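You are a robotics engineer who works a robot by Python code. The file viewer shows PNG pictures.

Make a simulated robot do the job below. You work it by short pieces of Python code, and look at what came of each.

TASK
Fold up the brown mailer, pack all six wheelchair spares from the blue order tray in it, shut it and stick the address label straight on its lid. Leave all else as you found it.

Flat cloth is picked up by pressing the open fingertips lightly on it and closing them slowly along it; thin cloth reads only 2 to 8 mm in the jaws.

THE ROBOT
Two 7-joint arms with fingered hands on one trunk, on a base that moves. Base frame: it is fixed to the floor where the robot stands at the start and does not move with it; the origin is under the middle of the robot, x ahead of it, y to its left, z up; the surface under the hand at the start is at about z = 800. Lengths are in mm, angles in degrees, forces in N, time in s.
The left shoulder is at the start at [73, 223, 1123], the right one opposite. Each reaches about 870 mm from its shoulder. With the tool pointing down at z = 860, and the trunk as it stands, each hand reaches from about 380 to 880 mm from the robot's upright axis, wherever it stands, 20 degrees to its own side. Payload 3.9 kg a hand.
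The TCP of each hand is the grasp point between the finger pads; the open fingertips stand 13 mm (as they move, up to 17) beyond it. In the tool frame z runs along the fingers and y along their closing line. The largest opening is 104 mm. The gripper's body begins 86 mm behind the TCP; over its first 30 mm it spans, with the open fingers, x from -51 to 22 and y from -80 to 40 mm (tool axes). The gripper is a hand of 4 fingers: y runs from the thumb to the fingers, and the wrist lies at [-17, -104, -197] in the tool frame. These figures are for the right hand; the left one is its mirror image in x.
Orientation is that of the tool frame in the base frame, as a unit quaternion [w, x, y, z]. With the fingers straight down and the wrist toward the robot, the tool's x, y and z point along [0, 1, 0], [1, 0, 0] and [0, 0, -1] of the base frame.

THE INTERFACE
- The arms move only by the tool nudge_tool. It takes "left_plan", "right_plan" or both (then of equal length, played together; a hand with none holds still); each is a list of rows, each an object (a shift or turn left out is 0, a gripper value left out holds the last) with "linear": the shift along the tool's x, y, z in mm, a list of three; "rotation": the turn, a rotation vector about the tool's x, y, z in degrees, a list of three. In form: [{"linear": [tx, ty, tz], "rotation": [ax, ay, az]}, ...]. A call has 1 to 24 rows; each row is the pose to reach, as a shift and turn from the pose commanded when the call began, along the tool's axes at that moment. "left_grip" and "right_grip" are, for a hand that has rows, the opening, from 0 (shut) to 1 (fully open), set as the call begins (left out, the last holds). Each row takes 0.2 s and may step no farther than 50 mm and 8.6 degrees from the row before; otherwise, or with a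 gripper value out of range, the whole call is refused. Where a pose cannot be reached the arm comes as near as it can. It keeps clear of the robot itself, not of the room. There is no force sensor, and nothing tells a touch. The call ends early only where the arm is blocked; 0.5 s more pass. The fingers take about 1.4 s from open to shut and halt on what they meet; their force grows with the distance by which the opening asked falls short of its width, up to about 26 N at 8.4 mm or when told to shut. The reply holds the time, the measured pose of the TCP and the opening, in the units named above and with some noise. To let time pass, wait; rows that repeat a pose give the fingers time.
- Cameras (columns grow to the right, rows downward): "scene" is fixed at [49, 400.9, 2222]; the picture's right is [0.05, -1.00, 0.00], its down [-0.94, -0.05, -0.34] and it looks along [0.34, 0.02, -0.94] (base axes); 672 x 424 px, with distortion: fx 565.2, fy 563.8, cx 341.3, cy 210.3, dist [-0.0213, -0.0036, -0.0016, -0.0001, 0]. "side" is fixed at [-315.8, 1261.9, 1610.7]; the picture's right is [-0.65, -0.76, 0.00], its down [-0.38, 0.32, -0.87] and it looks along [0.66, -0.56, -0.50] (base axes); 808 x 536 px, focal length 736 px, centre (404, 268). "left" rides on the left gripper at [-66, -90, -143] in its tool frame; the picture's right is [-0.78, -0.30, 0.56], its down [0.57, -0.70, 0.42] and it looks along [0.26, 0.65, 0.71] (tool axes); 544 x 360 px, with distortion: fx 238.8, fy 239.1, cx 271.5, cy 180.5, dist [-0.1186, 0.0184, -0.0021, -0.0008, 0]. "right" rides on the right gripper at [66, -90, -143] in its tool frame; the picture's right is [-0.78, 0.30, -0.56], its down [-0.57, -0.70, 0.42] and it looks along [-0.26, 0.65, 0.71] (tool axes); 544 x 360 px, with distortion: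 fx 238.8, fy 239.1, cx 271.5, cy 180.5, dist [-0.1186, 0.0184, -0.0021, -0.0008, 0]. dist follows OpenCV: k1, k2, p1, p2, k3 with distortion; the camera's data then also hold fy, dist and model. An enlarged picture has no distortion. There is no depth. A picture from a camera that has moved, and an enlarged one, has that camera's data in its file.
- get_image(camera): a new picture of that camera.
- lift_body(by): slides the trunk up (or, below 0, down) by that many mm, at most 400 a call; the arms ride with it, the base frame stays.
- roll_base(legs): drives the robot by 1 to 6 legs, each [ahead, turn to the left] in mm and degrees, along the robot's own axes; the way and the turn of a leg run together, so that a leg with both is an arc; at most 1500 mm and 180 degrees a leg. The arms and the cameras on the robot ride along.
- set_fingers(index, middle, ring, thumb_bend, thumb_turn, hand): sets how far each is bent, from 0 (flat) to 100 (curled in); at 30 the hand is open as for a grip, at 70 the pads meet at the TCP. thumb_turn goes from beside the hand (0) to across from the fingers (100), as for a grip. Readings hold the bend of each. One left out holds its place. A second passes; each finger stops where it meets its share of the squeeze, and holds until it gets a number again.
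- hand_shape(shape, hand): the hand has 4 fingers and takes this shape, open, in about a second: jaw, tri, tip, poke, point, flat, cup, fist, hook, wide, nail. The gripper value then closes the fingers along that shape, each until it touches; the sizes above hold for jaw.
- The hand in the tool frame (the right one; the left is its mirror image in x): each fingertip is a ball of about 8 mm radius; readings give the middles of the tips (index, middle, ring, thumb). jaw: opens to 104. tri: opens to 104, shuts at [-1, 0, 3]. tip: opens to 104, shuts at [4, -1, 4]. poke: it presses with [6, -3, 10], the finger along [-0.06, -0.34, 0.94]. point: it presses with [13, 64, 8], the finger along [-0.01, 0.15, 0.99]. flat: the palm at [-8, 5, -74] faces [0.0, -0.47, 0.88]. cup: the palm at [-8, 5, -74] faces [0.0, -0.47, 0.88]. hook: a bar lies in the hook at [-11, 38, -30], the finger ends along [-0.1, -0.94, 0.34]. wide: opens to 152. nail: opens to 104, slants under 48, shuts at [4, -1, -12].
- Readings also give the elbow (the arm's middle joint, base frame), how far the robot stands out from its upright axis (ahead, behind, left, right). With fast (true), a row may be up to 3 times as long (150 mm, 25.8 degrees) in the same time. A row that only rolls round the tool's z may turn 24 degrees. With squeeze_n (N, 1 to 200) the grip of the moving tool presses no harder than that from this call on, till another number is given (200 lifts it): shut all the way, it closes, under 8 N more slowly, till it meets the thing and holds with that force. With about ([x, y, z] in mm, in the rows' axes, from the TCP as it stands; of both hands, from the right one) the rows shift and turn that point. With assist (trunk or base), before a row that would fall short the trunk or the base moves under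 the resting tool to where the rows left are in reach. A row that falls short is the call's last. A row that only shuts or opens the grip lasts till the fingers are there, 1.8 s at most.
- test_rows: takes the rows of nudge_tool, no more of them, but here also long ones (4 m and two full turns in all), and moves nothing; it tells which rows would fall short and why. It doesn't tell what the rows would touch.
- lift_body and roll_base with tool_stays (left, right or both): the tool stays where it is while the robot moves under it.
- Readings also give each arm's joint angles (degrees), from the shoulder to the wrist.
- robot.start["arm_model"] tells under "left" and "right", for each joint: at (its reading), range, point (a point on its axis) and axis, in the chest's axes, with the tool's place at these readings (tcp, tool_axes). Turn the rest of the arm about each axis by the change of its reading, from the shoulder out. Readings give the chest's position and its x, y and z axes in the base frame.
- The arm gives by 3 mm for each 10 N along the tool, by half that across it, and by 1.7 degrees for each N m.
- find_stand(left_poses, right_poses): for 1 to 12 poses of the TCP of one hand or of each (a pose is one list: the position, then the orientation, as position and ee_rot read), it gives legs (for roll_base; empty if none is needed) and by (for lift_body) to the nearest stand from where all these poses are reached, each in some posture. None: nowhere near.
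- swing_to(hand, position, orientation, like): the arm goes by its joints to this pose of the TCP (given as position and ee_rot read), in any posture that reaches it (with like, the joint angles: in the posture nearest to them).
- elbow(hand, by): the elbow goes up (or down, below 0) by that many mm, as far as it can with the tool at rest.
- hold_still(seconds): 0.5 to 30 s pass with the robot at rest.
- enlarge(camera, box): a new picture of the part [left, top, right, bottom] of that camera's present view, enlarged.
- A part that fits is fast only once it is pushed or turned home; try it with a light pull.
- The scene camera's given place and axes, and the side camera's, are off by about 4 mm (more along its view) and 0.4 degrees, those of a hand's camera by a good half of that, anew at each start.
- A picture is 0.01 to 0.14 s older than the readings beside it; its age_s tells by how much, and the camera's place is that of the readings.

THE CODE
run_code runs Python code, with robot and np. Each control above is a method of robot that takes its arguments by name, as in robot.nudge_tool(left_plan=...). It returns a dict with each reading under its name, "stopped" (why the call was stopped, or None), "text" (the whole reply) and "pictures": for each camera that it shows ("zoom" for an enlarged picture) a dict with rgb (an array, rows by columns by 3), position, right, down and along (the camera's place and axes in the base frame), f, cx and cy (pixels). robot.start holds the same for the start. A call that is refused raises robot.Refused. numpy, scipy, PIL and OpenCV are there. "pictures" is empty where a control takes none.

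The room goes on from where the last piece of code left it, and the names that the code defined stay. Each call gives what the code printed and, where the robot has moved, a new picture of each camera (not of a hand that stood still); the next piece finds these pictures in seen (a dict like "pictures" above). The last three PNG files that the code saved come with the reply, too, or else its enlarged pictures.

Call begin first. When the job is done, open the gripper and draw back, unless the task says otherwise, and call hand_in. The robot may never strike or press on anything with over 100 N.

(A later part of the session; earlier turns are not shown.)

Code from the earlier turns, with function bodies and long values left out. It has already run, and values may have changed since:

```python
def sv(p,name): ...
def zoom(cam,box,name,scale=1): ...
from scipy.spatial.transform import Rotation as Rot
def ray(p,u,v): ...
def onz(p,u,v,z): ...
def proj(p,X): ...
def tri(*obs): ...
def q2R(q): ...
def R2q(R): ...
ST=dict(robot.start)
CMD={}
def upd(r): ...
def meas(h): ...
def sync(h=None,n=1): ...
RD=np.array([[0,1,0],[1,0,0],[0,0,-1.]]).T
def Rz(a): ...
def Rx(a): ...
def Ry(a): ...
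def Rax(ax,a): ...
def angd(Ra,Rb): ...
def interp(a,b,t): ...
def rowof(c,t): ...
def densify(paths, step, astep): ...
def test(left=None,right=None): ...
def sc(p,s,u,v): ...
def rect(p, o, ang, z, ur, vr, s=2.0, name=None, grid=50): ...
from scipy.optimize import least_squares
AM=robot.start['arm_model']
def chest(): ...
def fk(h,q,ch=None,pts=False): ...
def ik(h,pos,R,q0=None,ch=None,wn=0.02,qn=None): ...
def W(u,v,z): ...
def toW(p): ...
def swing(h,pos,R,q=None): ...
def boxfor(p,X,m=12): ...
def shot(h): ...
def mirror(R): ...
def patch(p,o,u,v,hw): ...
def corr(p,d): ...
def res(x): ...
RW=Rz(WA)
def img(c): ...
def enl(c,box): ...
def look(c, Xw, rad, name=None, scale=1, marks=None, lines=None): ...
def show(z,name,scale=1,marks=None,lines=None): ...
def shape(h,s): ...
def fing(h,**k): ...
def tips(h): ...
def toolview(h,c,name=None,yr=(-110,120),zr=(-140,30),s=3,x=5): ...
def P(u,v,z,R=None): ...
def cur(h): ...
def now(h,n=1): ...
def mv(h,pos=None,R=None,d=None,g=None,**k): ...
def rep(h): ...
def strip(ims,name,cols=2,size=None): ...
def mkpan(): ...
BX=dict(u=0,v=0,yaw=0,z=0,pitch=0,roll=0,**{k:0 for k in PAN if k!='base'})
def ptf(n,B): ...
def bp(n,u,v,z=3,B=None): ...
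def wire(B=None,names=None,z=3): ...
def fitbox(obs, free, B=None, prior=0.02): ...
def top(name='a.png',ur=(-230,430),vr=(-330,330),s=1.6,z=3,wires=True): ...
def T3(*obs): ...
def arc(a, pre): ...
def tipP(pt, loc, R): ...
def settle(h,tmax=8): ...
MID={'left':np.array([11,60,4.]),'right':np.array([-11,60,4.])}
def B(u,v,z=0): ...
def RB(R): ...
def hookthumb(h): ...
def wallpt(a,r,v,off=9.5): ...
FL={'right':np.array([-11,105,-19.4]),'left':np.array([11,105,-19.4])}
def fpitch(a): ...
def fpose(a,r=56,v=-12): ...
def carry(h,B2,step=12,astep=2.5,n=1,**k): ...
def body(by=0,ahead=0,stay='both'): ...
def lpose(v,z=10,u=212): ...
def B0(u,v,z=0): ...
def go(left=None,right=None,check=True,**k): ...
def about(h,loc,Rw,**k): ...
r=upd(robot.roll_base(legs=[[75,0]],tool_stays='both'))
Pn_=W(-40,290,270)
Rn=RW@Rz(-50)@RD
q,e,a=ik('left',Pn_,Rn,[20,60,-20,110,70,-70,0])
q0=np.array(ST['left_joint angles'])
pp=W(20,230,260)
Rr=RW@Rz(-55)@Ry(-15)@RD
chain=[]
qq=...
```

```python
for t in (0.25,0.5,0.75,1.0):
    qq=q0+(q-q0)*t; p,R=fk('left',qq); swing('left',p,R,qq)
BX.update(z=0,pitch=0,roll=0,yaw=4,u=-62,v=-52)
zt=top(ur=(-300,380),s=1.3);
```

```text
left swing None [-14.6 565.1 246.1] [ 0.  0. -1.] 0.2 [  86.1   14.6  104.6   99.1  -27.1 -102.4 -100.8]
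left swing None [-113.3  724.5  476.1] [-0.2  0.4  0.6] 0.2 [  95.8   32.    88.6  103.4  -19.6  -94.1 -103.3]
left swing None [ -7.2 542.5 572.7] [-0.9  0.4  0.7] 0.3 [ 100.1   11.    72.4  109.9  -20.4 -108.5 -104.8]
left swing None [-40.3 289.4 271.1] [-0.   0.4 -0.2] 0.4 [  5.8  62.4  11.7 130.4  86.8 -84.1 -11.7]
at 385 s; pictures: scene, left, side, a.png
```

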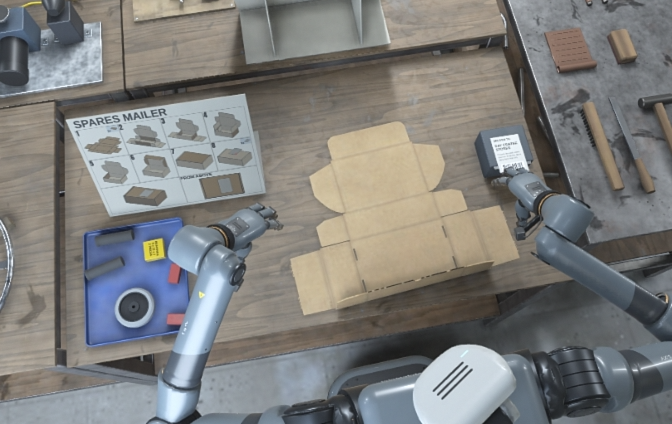

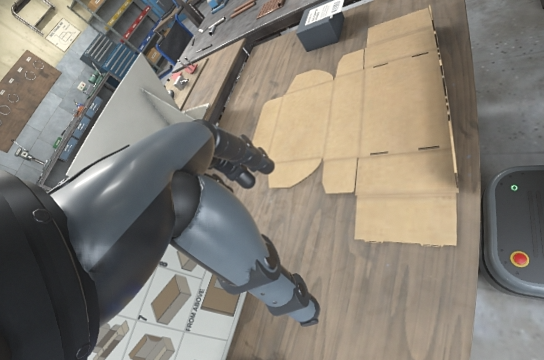

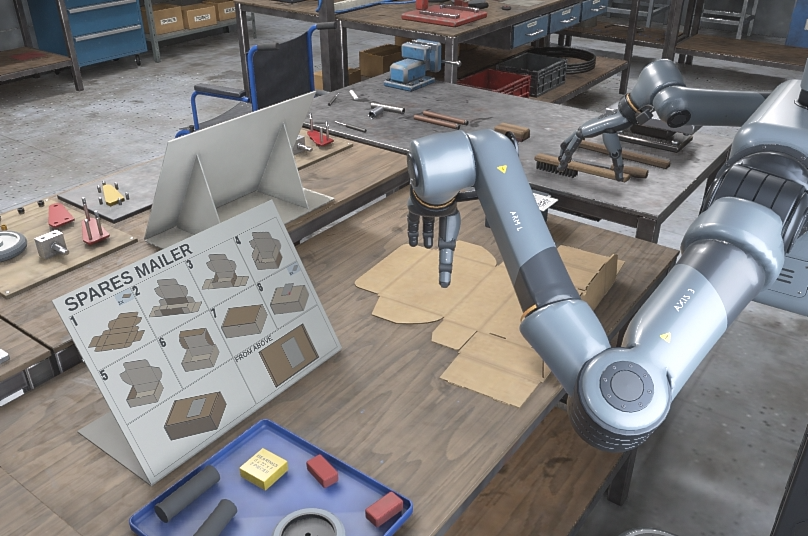

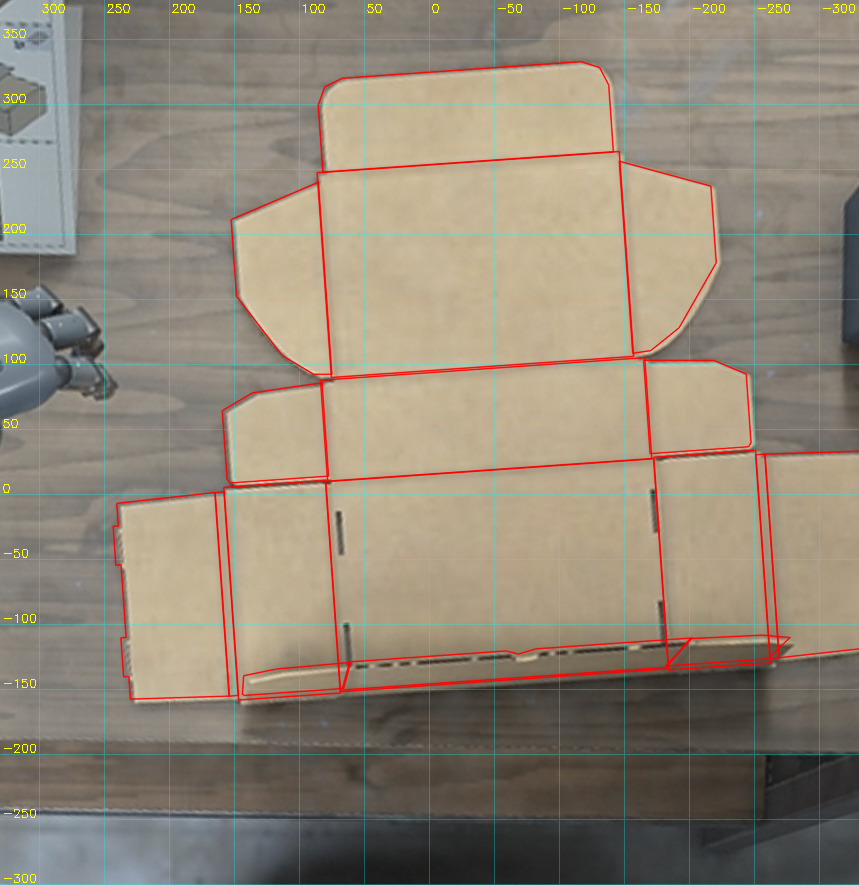

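```python
BX.update(u=-63,v=-54,F=92)
mv('left',g=1.0); mv('left',B(122,25,130),RB(Rz(-88)@Ry(-1)@RD)); mv('left',B(122,25,25)); mv('left',B(122,25,4.5),step=6); rep('left')
def liftpose(a,v=5):
    p=Ry(a)@(np.array([-79.5,v,45.])-[81,0,1.5])+[81,0,1.5]
    return P(*B(*p),RB(Ry(-4+a*0.65)@RD))
mv('right',B(-79,5,140),RB(Ry(-4)@RD),g=0.5)
print(test(right=[liftpose(a) for a in (0,20,35,48)])['text'])
go(right=liftpose(0),step=15,quiet=True); mv('right',g=0.0,squeeze_n=20); settle('right'); rep('right'); print(ST['right_fingertips'])
```

```text
left W [ 56.6 -20.3  13.8] err [-0.4  0.2  9.3] rot [-0.9 -0.7  0.3] w 100.1 b [32.0, 30.0, 30.0, 28.0, 98.0] q [ 40.  22. -48.  81.  69. -61. -42.]
Traceback (most recent call last):
  File "code56", line 7, in <module>
    mv('right',B(-79,5,140),RB(Ry(-4)@RD),g=0.5)
    ~~^^^^^^^^^^^^^^^^^^^^^^^^^^^^^^^^^^^^^^^^^^
  File "code21", line 15, in mv
    ok=go(**a,quiet=True,**k); return ok
  File "code51", line 12, in go
    if 'fall short' in t or 'every row' not in t: raise RuntimeError(t.split('\n')[0])
                                                  ^^^^^^^^^^^^^^^^^^^^^^^^^^^^^^^^^^^^
RuntimeError: right hand would fall short: row 1 (row 1: the arm would meet the robot's body; short by 191.0 mm and 3.0 degrees; the last pose is in reach with the trunk moved by 50.0 mm; with assist the robot looks for a place from which the rows are in reach)
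at 393 s; pictures: scene, left, side
```

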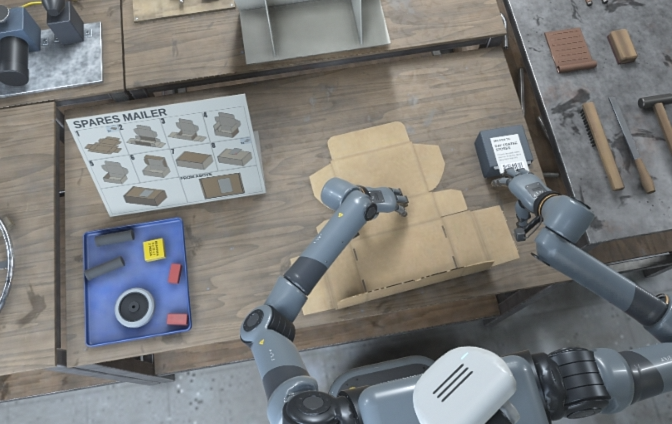

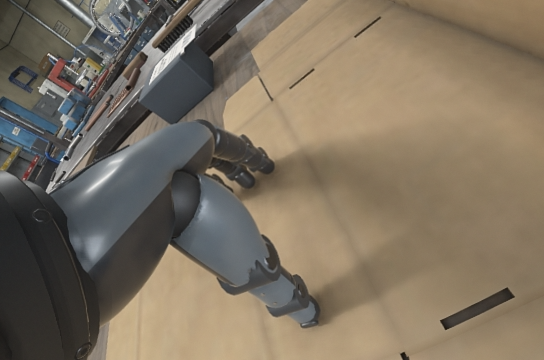

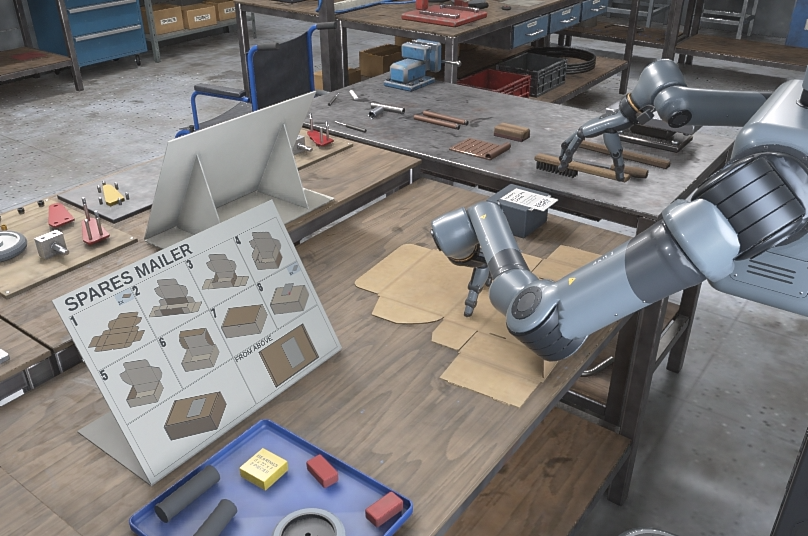

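```python
mv('left',d=(0,0,50)); body(ahead=-70)
r=upd(robot.elbow(hand='left',by=90)); sync('left'); print(toW(ST['left_elbow']),toW(ST['right_elbow']))
mv('left',B(122,25,25),RB(Rz(-88)@Ry(-1)@RD)); mv('left',B(122,25,4.5),step=6); rep('left')
mv('right',B(-79,5,125),RB(Ry(-4)@RD),g=0.5)
print(test(right=[liftpose(a) for a in (0,20,35,48)])['text'])
go(right=liftpose(0),step=15,quiet=True); mv('right',g=0.0,squeeze_n=20); settle('right'); rep('right'); print(ST['right_fingertips'])
```

```text
None
chest [-574.1   -0.5  432. ] [array([-1.1, -1.1, -0.6]), array([-1.2, -0.1, -1.7])]
[-212.3  269.5  372.7] [-438.9 -495.4  366. ]
left W [ 56.5 -20.9  12.6] err [-0.5 -0.4  8.1] rot [-0.8 -0.5  0. ] w 95.9 b [32.0, 30.0, 30.0, 8.0, 98.0] q [ 69.  22. -79.  54. 113. -45. -58.]
every row is in reach
right fingertips at the last pose, as now bent (base frame): [[473.0, 282.0, 931.0], [478.0, 262.0, 932.0], [487.0, 243.0, 934.0], [419.0, 255.0, 963.0]]
right W [-141.5  -56.    46.8] err [ 1.2 -1.5  1.8] rot [-0.5 -0.1  0.6] w 1.1 b [71.0, 71.0, 71.0, 68.0, 100.0] q [ 17.  44. -66. 126.  -8. -78.  76.]
[[7.1, 4.0, 3.2], [-10.8, 4.2, 3.1], [-29.8, 5.1, 1.0], [0.0, -9.7, 1.8]]
at 411 s; pictures: scene, right, left, side
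```

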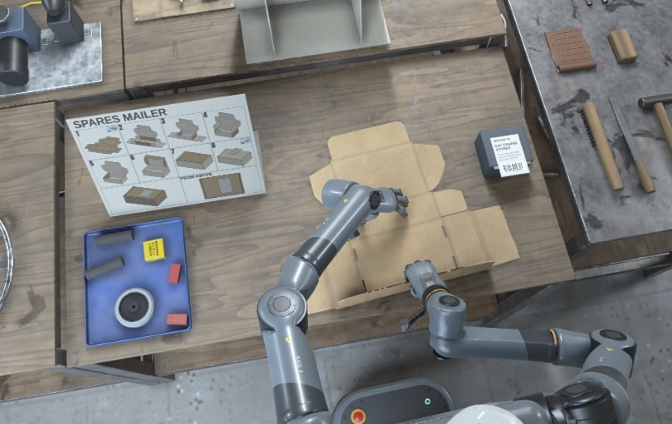

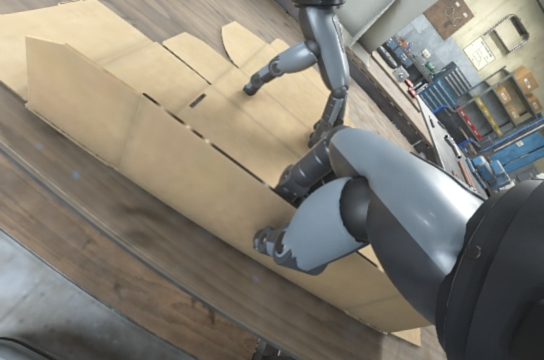

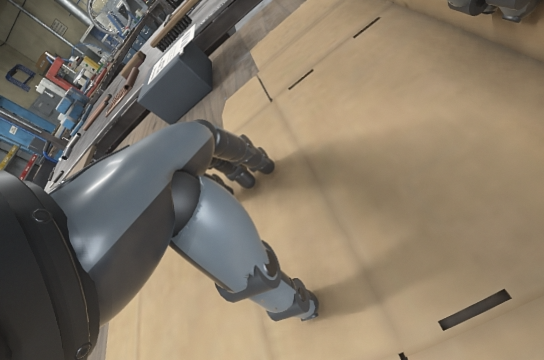

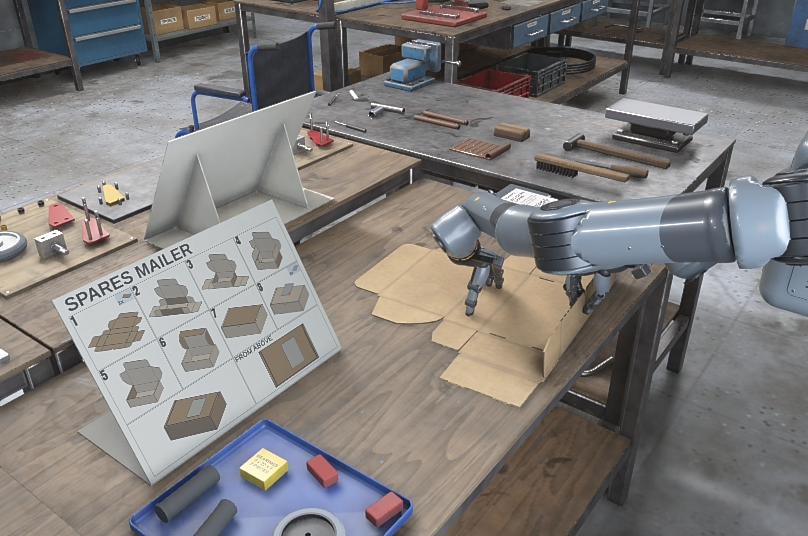

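```python
go(right=[liftpose(a) for a in range(3,25,3)],quiet=True); rep('right'); rep('left')
z1=look('side',B(40,60,50),170,'a.png')
go(right=[liftpose(a) for a in range(27,43,3)],quiet=True); rep('right'); rep('left'); print(ST['right_fingertips'])
z1=look('side',B(40,60,50),170,'b.png')
```

```text
right W [-113.   -53.   107.9] err [-1.8 -0.7  1.4] rot [-0.2  0.1  0.1] w 0.3 b [71.0, 71.0, 71.0, 69.0, 100.0] q [ 28.  39. -53. 126.  24. -94.  66.]
left W [ 56.1 -21.7  14. ] err [-0.9 -1.2  9.5] rot [-0.5 -0.4  0.1] w 90.8 b [32.0, 30.0, 30.0, 40.0, 98.0] q [ 69.  22. -79.  54. 113. -45. -57.]
right W [-74.6 -50.4 143. ] err [-2.1 -0.8  1.8] rot [0.3 0.1 0.2] w 0.3 b [71.0, 71.0, 71.0, 68.0, 100.0] q [  38.   34.  -44.  114.   42. -102.   60.]
left W [ 56.4 -21.7  13.8] err [-0.6 -1.2  9.3] rot [-0.4 -0.5  0. ] w 90.8 b [32.0, 30.0, 30.0, 39.0, 98.0] q [ 69.  22. -79.  54. 113. -45. -58.]
[[7.4, 5.0, 2.8], [-10.8, 4.2, 3.1], [-29.5, 6.6, 0.0], [1.5, -9.1, 1.6]]
at 418 s; pictures: scene, right, side, a.png, b.png
```

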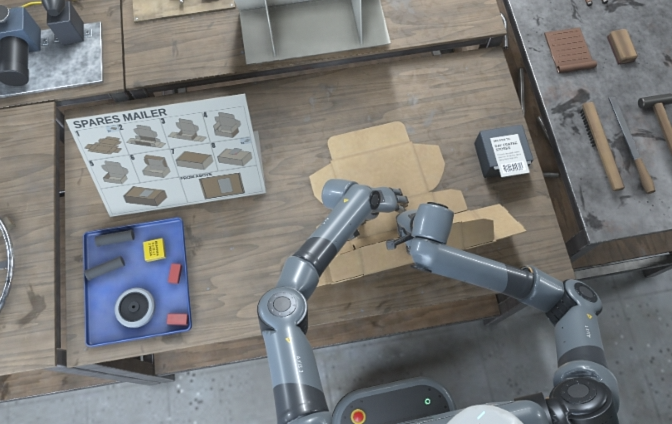

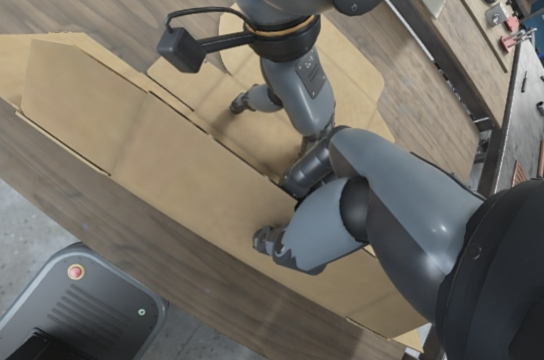

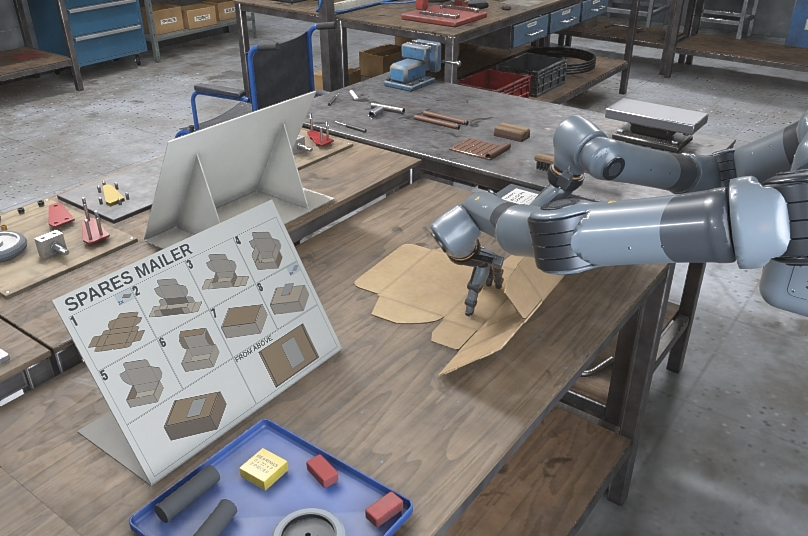

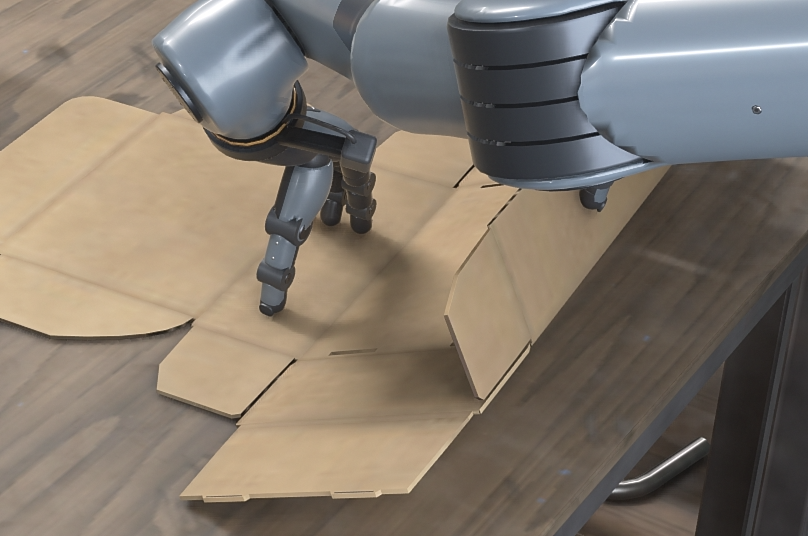

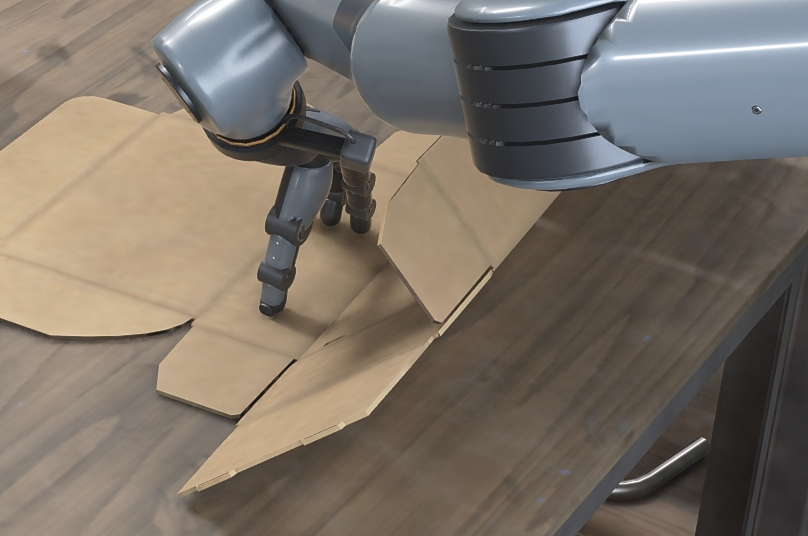

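```python
go(right=[liftpose(a) for a in (45,48,51,51,51)],quiet=True); rep('right')
go(right=[liftpose(a) for a in range(47,26,-4)],quiet=True)
mv('left',d=(0,0,15),step=8); mv('left',d=(10,60,90)); mv('left',(0,300,190),Rz(-70)@RD)
go(right=[liftpose(a) for a in (23,19,15,11,7,3,0,-0.5)],quiet=True); rep('right')
BX['B']=25
z1=look('side',B(100,60,40),190,'a.png',lines=wire())
```

```text
right W [-50.4 -47.3 154.9] err [-0.8  0.7  1.3] rot [0.2 0.4 0.1] w 0.0 b [71.0, 71.0, 71.0, 69.0, 100.0] q [  45.   30.  -42.  104.   49. -106.   56.]
right W [-141.1  -55.3   42. ] err [ 1.9 -0.7 -1.6] rot [-0.1 -0.2  0.2] w 0.0 b [71.0, 71.0, 72.0, 69.0, 100.0] q [ 17.  44. -66. 126.  -8. -78.  77.]
at 431 s; pictures: scene, right, left, side, a.png
```

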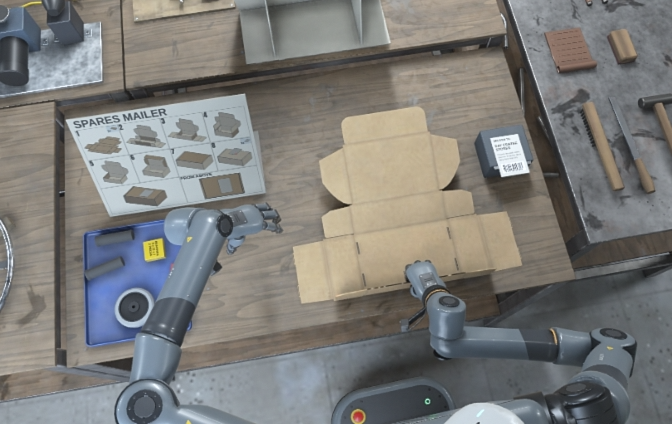

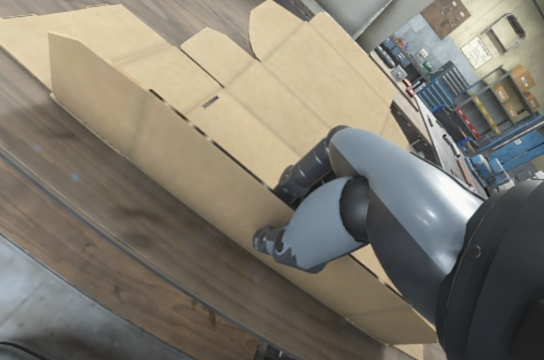

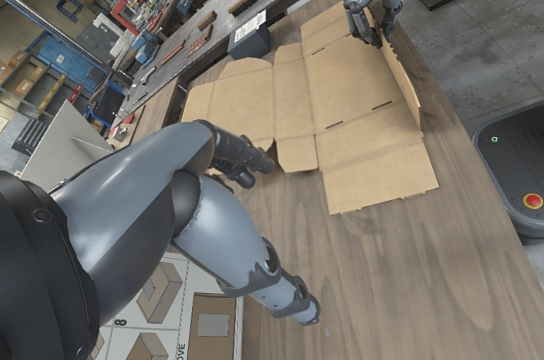

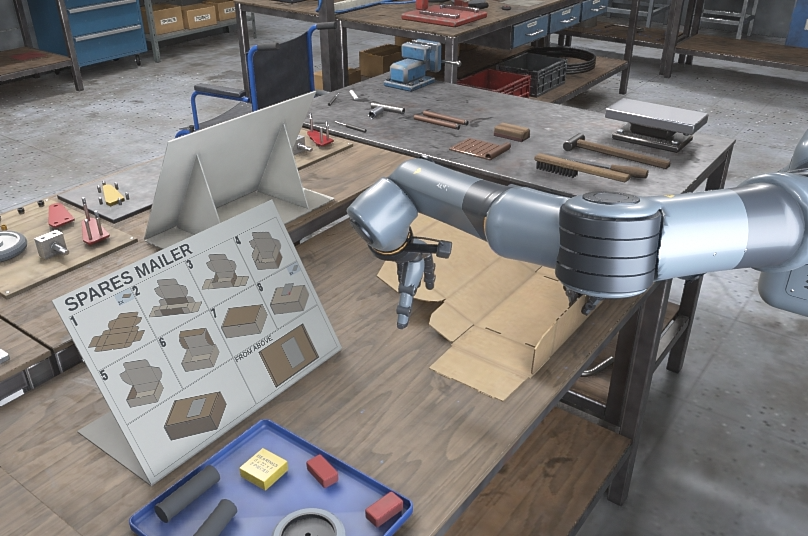

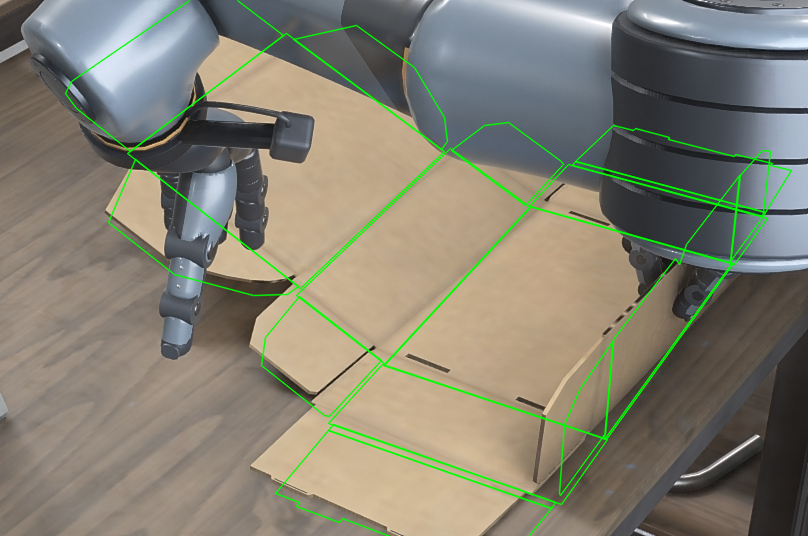

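```python
z2=look('scene',(0,-50,10),230,'a.png',1.6)
```

```text
at 433 s; pictures: a.png
```

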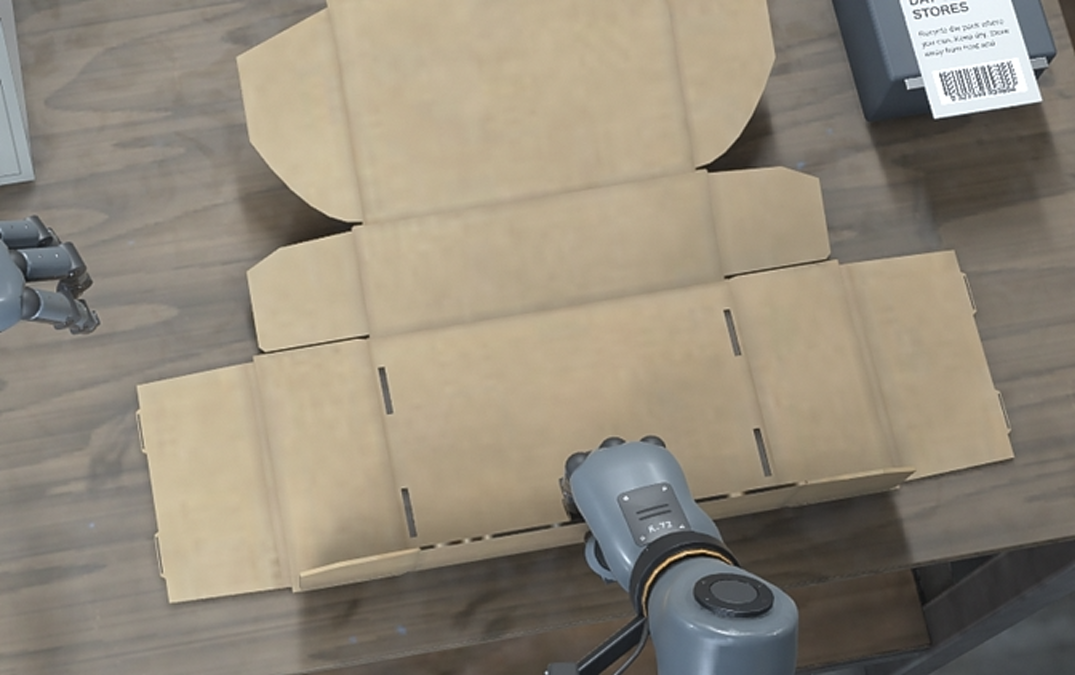

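```python
b=fitbox([(z2,1.6,386,390,'base',43.3,121.5,3),(z2,1.6,409,512,'base',-43.3,121.5,3),(z2,1.6,732,332,'base',43.3,-121.5,3),(z2,1.6,762,452,'base',-43.3,-121.5,3),
 (z2,1.6,237,57,'fL',287,185,3),(z1,1,106,211,'fL',287,185,3),(z1,1,250,343,'eBL',141,202,3),(z1,1,541,415,'eFL',-141,202,3),(z1,1,427,363,'base',43.3,121.5,3)],['u','v','yaw','B','F'])
BX.update(b)
carry('right',dict(u=-80,v=-50,yaw=14),n=5,step=8,astep=2); rep('right')
mv('right',g=0.5,squeeze_n=200); settle('right'); mv('right',d=(0,0,80))
z2=look('scene',(-20,-50,10),230,'a.png',1.6,lines=wire())
```

```text
{'u': -60.1, 'v': -62.3, 'yaw': -1.1, 'B': 20.4, 'F': 87.2} res [-0.4 -0.3 -0.2  0.2  0.5 -0.   0.5  0.3 -0.1 -0.2 -0.1 -0.5 -0.5  1.6  0.3 -0.7  0.  -0.1]
right W [-162.6  -65.9   43. ] err [-0.5 -1.7 -0.6] rot [ 0.2  0.  -0.2] w 0.0 b [70.0, 71.0, 72.0, 69.0, 100.0] q [ 15.  55. -67. 132.  -5. -64.  68.]
at 443 s; pictures: scene, right, side, a.png
```

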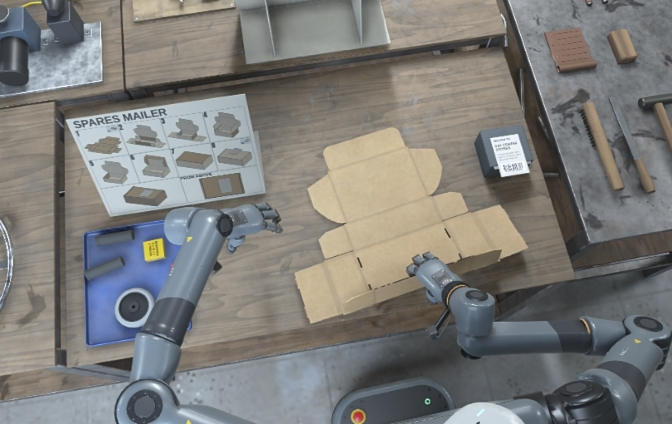

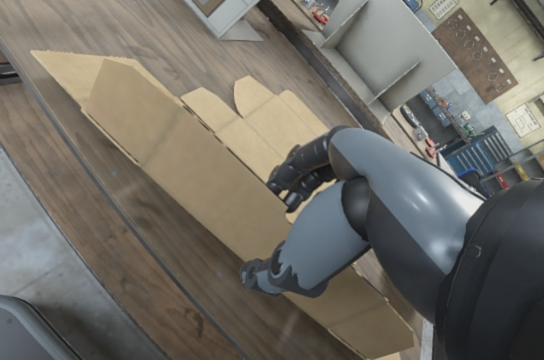

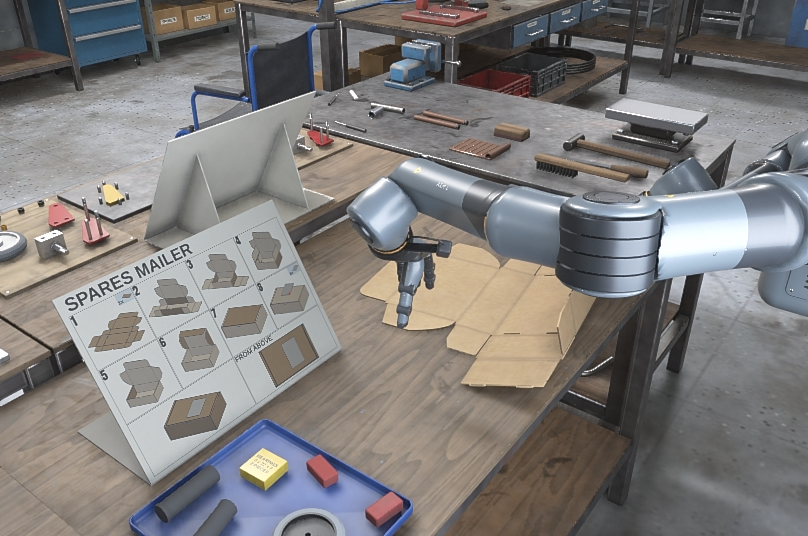

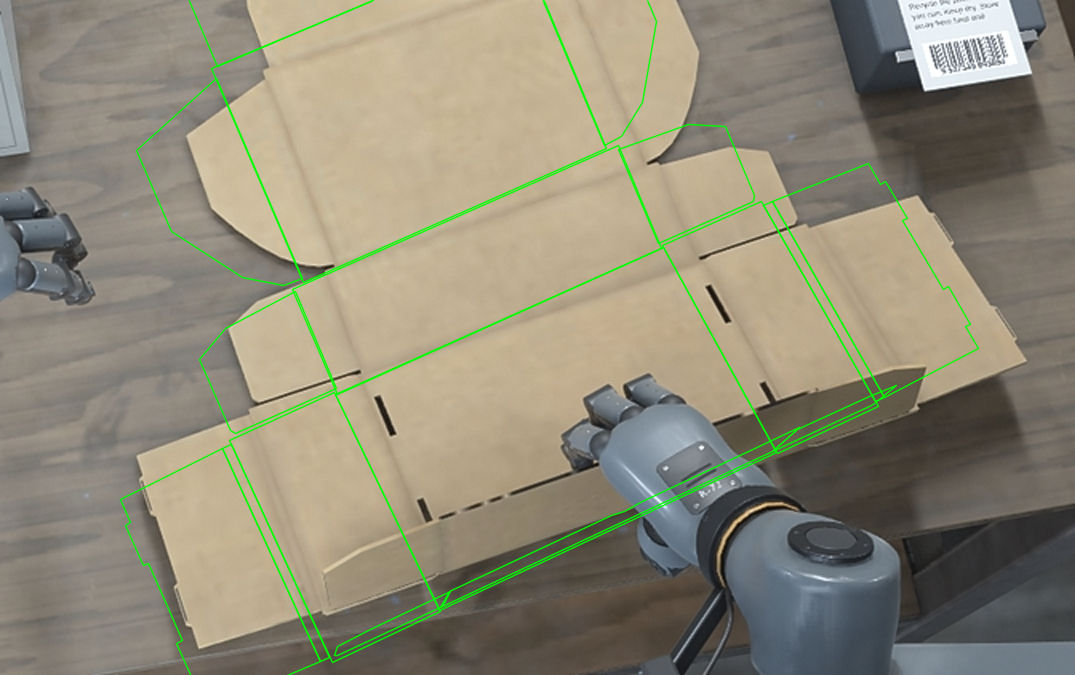

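```python
mv('right',d=(-30,0,70)); mv('right',g=1.0)
BX.update(u=-72,v=-72,yaw=8.5)
Rl=RB(Rz(-10)@Ry(-15)@RD)
TH=np.array([0,-60,1.])
go(left=tipP(B(-45,245,130),TH,Rl),quiet=True)
go(left=tipP(B(-42,245,60),TH,Rl),quiet=True)
go(left=[tipP(B(-47,245,35),TH,Rl),tipP(B(-50,245,11),TH,Rl)],step=6,quiet=True); rep('left'); print(tips('left'))
z2=look('scene',(-20,-50,10),230,'a.png',1.6,lines=wire())
```

```text
Traceback (most recent call last):
  File "code62", line 2, in <module>
    mv('right',d=(-30,0,70)); mv('right',g=1.0)
    ~~^^^^^^^^^^^^^^^^^^^^^^
  File "code21", line 15, in mv
    ok=go(**a,quiet=True,**k); return ok
  File "code51", line 12, in go
    if 'fall short' in t or 'every row' not in t: raise RuntimeError(t.split('\n')[0])
                                                  ^^^^^^^^^^^^^^^^^^^^^^^^^^^^^^^^^^^^
RuntimeError: right hand would fall short: row 1 (row 1: the arm would meet the robot's body; short by 34.0 mm and 0.0 degrees; the last pose is in reach with the trunk moved by -50.0 mm; with assist the robot looks for a place from which the rows are in reach)
at 445 s; pictures: scene, side
```

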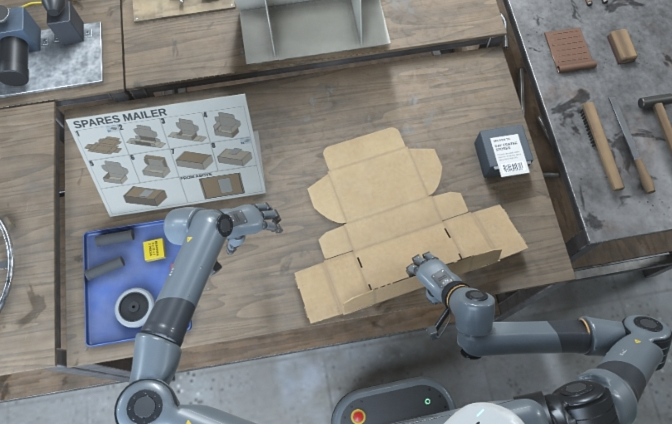

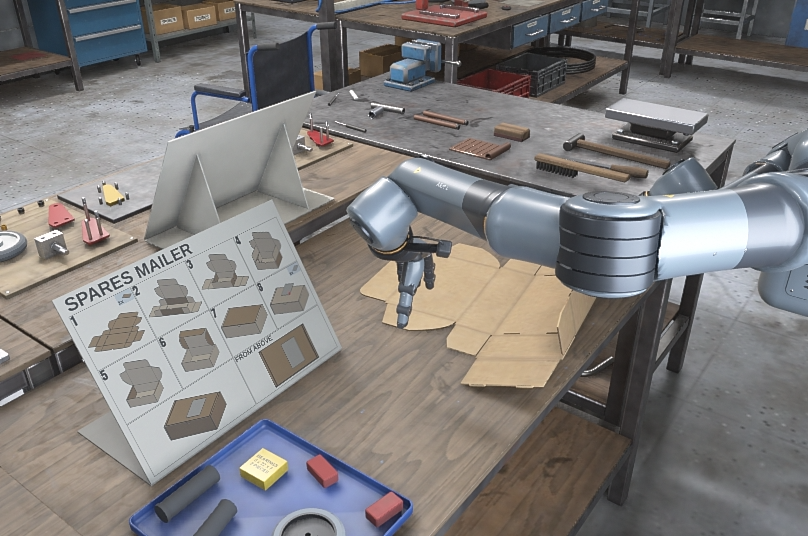

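```python
mv('right',d=(5,0,30))
BX.update(u=-72,v=-72,yaw=8.5)
Rl=RB(Rz(-10)@Ry(-15)@RD)
TH=np.array([0,-60,1.])
go(left=tipP(B(-40,245,130),TH,Rl),quiet=True)
go(left=tipP(B(-42,245,60),TH,Rl),quiet=True)
go(left=[tipP(B(-47,245,35),TH,Rl),tipP(B(-50,245,11),TH,Rl)],step=6,quiet=True); rep('left'); print(tips('left'))
z2=look('scene',(-20,-50,10),230,'a.png',1.6,lines=wire())
```

```text
left W [-101.4  161.9   27. ] err [-1.4  0.4 -0.5] rot [-0.3 -0.   0. ] w 93.8 b [32.0, 30.0, 30.0, 35.0, 98.0] q [ 30.  66. -82. 122. -19. -59. 102.]
[[ -43.8  147.9   39.7]
 [ -42.   171.8   38.6]
 [ -42.7  195.2   42. ]
 [-159.1  162.7   10.6]]
at 455 s; pictures: scene, right, left, side, a.png
```

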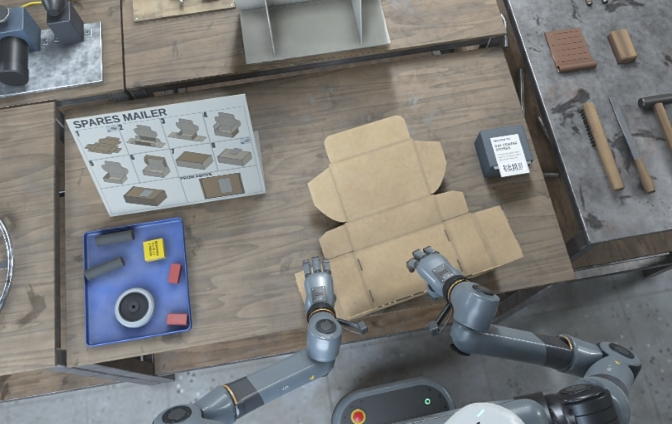

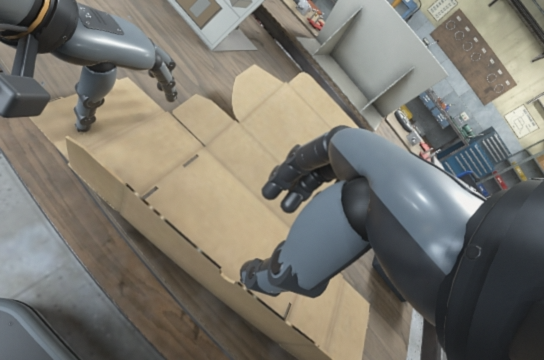

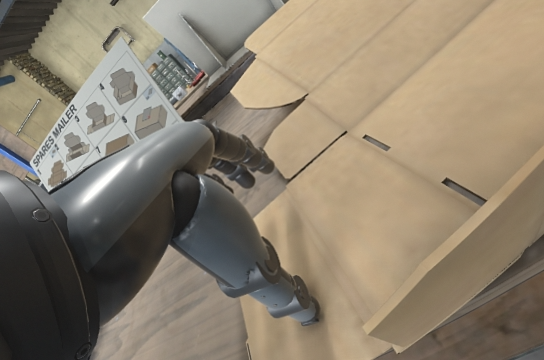

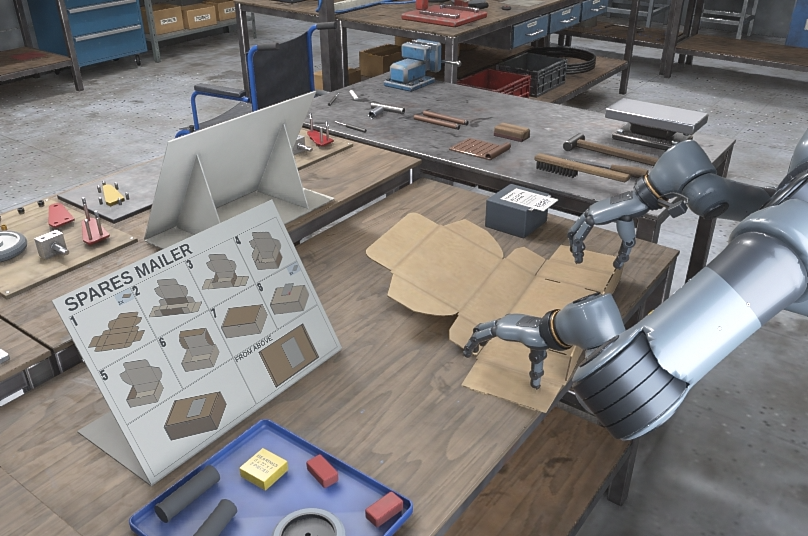

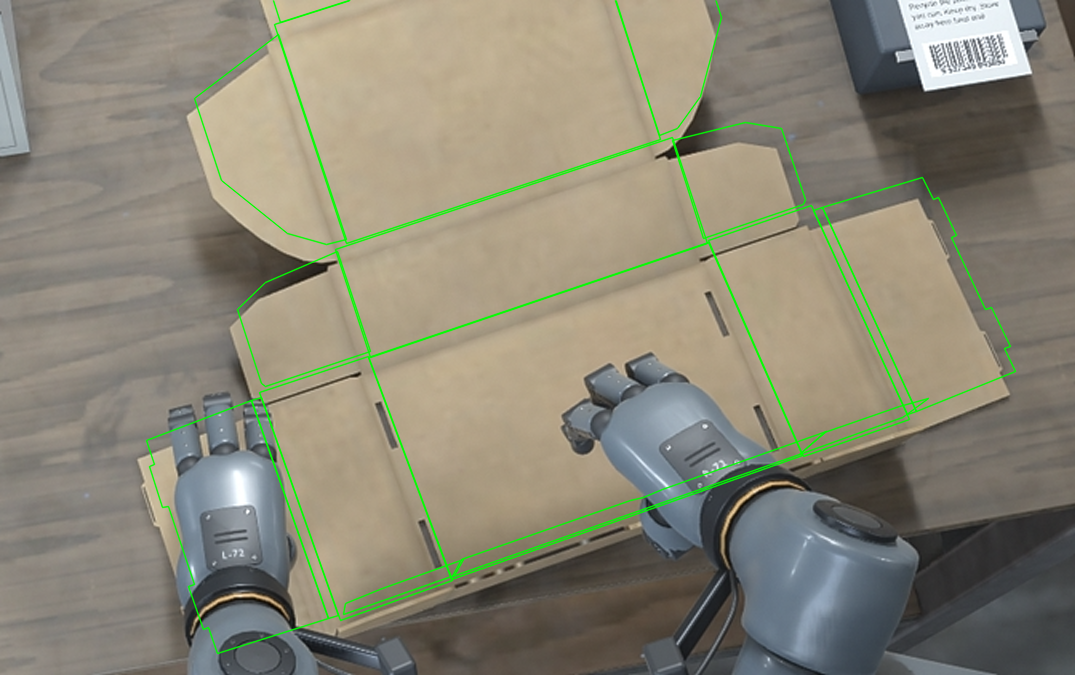

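```python
b=fitbox([(z2,1.6,386.5,424,'base',43.3,121.5,3),(z2,1.6,716.5,313,'base',43.3,-121.5,3),(z2,1.6,918,200,'IR',75.5,-288,3),(z2,1.6,1008,395,'IR',-75.5,-288,3),(z2,1.6,138,459,'IL',75.5,288,3),
 (z2,1.6,187,116,'fL',287,185,3)],['u','v','yaw','B'])
BX.update(b); BX['F']=87
mv('right',g=1.0); fing('right',thumb_turn=0,thumb_bend=35); settle('right'); print(ST['right_fingertips'])
RHB=RB(Ry(-7)@RD)
go(right=tipP(B(-8,47,110),MID['right'],RHB),quiet=True)
go(right=tipP(B(-8,47,25),MID['right'],RHB),quiet=True)
go(right=tipP(B(-8,47,3),MID['right'],RHB),step=6,quiet=True); rep('right'); print(tips('right'))
mv('left',d=(0,0,20),step=10); mv('left',d=(30,80,130)); shape('left','flat')
z1=look('side',B(40,60,40),190,'a.png',lines=wire())
```

```text
{'u': -85.5, 'v': -63.6, 'yaw': 8.1, 'B': 20.1} res [-0.7  0.4  0.2  0.4 -0.1 -0.7  1.4  0.1 -0.6 -0.2 -0.2 -0.2]
[[12.7, 59.2, 2.5], [-10.9, 59.3, 3.8], [-35.6, 60.6, -0.3], [106.2, -24.3, -77.0]]
right W [-161.8  -17.4    6. ] err [-0.8 -1.7  6.3] rot [-0.1 -1.1 -0.2] w 134.2 b [30.0, 30.0, 30.0, 37.0, 0.0] q [  5.  32. -64. 117. -24. -70.  70.]
[[-105.1    3.3   11.8]
 [-100.5  -19.4   11.4]
 [ -97.5  -44.4   14.9]
 [-210.8   83.3   78.5]]
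at 475 s; pictures: scene, right, left, side, a.png
```

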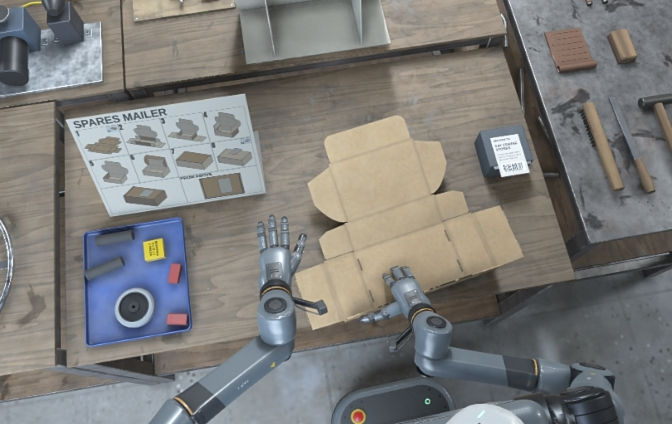

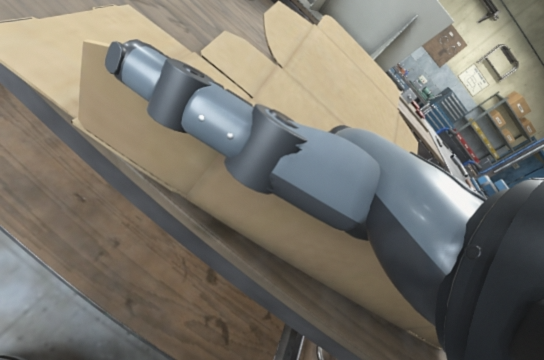

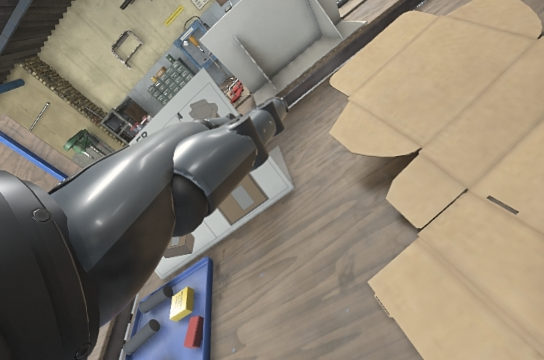

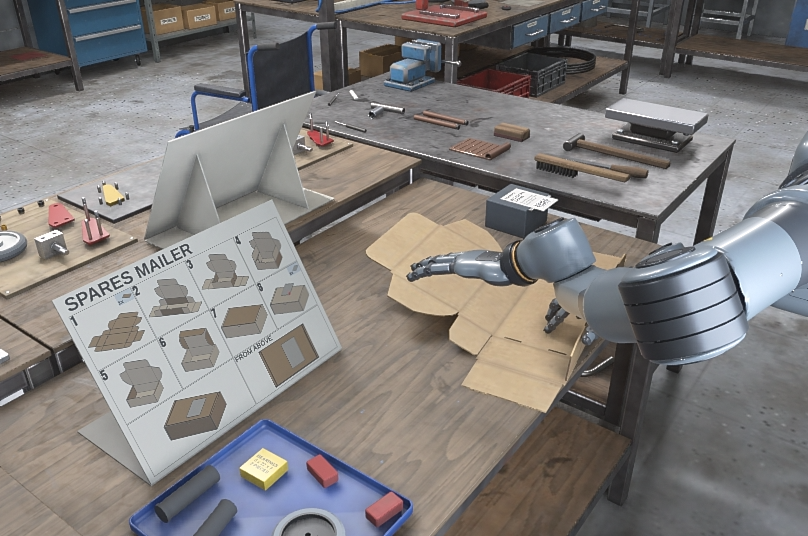

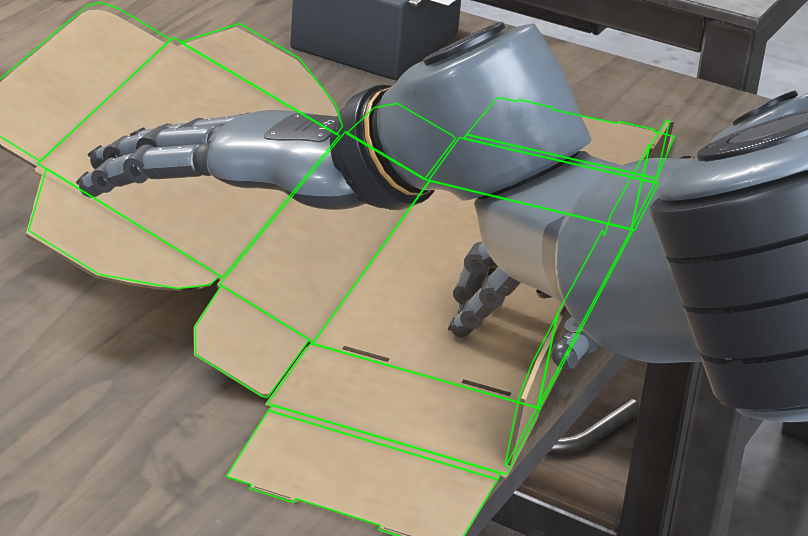

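```python
cr=CMD['right']; r=upd(robot.lift_body(by=-110,tool_stays='both')); print(r['stopped']); sync('left'); rep('right')
def handR(h,a,pn):
    a=np.array(a,float); a/=np.linalg.norm(a); pn=np.array(pn,float); pn-=a*(a@pn); pn/=np.linalg.norm(pn)
    M=np.array([[1,0,0],[0,.762,.648],[0,-.648,.762]]); M[1]/=np.linalg.norm(M[1]); M[2]/=np.linalg.norm(M[2])
    return np.array([np.cross(a,pn),a,pn]).T@M
def bpose(a,r=None,v=None,gap=0):
    r=np.interp(a,[20,45,90,135],[138,128,100,90]) if r is None else r
    v=np.interp(a,[20,45,75],[105,90,62]) if v is None else v
    s=np.radians(np.interp(a,[20,45,75],[10,0,-10])); ro=np.interp(a,[20,60],[0,8]); yw=np.interp(a,[20,45,90,120],[10,5,-5,-8])
    A=np.radians(a); er=np.array([np.cos(A),0,np.sin(A)]); n=np.array([-np.sin(A),0,np.cos(A)]); ev=np.array([0,1.,0])
    ax=-ev*np.cos(s)-n*np.sin(s)+er*np.tan(np.radians(yw)); R=handR('left',ax,n); R=Rax(ev,ro)@R
    off=9.5+gap+np.interp(a,[20,45,75],[16,8,0])
    return tipP(B(*(np.array([81,v,1.5])+er*r-n*off)),FL['left'],RB(R))
def chk(h,poses,q=None,locs=()):
    q=np.array(ST[h+'_joint angles']) if q is None else q
    for p,R in poses:
        q,e,a=ik(h,p,R,q); pts=fk(h,q,pts=True)[2]; cam=p+R@np.array([66 if h=='right' else -66,-90,-143])
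        print(q.round(),'e%.0f/%.0f'%(e,a),'wr',toW(pts[5]).round(),'el',toW(pts[3]).round(),'cam',toW(cam).round(),[toW(p+R@np.array(l)).round() for l in locs])
chk('left',[bpose(20,v=215)]+[bpose(a) for a in(20,45,70,90,110,135)],q=np.array([45,40,-27,60,100,-70,60.]),locs=ST['left_fingertips'])
print(ST['left_joint angles'])
```

```text
None
right W [-161.9  -17.     5.6] err [-0.9 -1.3  5.9] rot [-0.1 -1.2 -0.3] w 134.2 b [30.0, 30.0, 30.0, 37.0, 0.0] q [  7.  32. -63. 126. -20. -79.  65.]
[ 36.  31.  -4.  40. 128. -87.  60.] e0/0 wr [ -2. 433.  51.] el [-312.  354.  196.] cam [ 80. 409. 104.] [array([122., 199.,  38.]), array([102., 179.,  25.]), array([ 73., 179.,  19.]), array([126., 245.,  58.])]
[ 34.  24.  -9.  52. 126. -74.  62.] e0/0 wr [ 14. 324.  51.] el [-317.  320.  172.] cam [ 95. 300. 104.] [array([137.,  90.,  38.]), array([117.,  70.,  25.]), array([88., 70., 19.]), array([141., 136.,  58.])]
[ 35.  22.  -6.  51. 128. -89.  44.] e0/0 wr [ 23. 318.  61.] el [-310.  313.  175.] cam [ 73. 287. 141.] [array([100.,  68.,  99.]), array([84., 50., 80.]), array([60., 54., 63.]), array([105., 114., 119.])]
[ 35.  22.  -8.  57. 125. -98.  27.] e0/0 wr [ 28. 294.  82.] el [-312.  310.  172.] cam [ 39. 254. 173.] [array([ 44.,  34., 129.]), array([ 33.,  20., 103.]), array([18., 27., 80.]), array([ 48.,  79., 152.])]
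[ 28.  24. -11.  73. 118. -96.  17.] e0/0 wr [  6. 285. 113.] el [-341.  328.  156.] cam [-15. 234. 197.] [array([ -3.,  20., 130.]), array([ -5.,  10., 101.]), array([-11.,  21.,  75.]), array([ -5.,  62., 159.])]
[ 20.  27. -12.  90. 109. -90.   5.] e0/0 wr [-36. 278. 131.] el [-382.  344.  140.] cam [-83. 221. 199.] [array([-46.,  13., 123.]), array([-37.,   5.,  94.]), array([-35.,  18.,  68.]), array([-58.,  53., 152.])]
[ 10.  28. -14. 103.  98. -82. -15.] e0/0 wr [-91. 270. 126.] el [-433.  354.  124.] cam [-160.  208.  163.] [array([-90.,   6.,  95.]), array([-70.,   0.,  71.]), array([-57.,  16.,  50.]), array([-114.,   44.,  119.])]
[46.1, 101.4, -68.2, 143.4, 19.2, -47.9, 90.1]
at 477 s; pictures: scene, side
```

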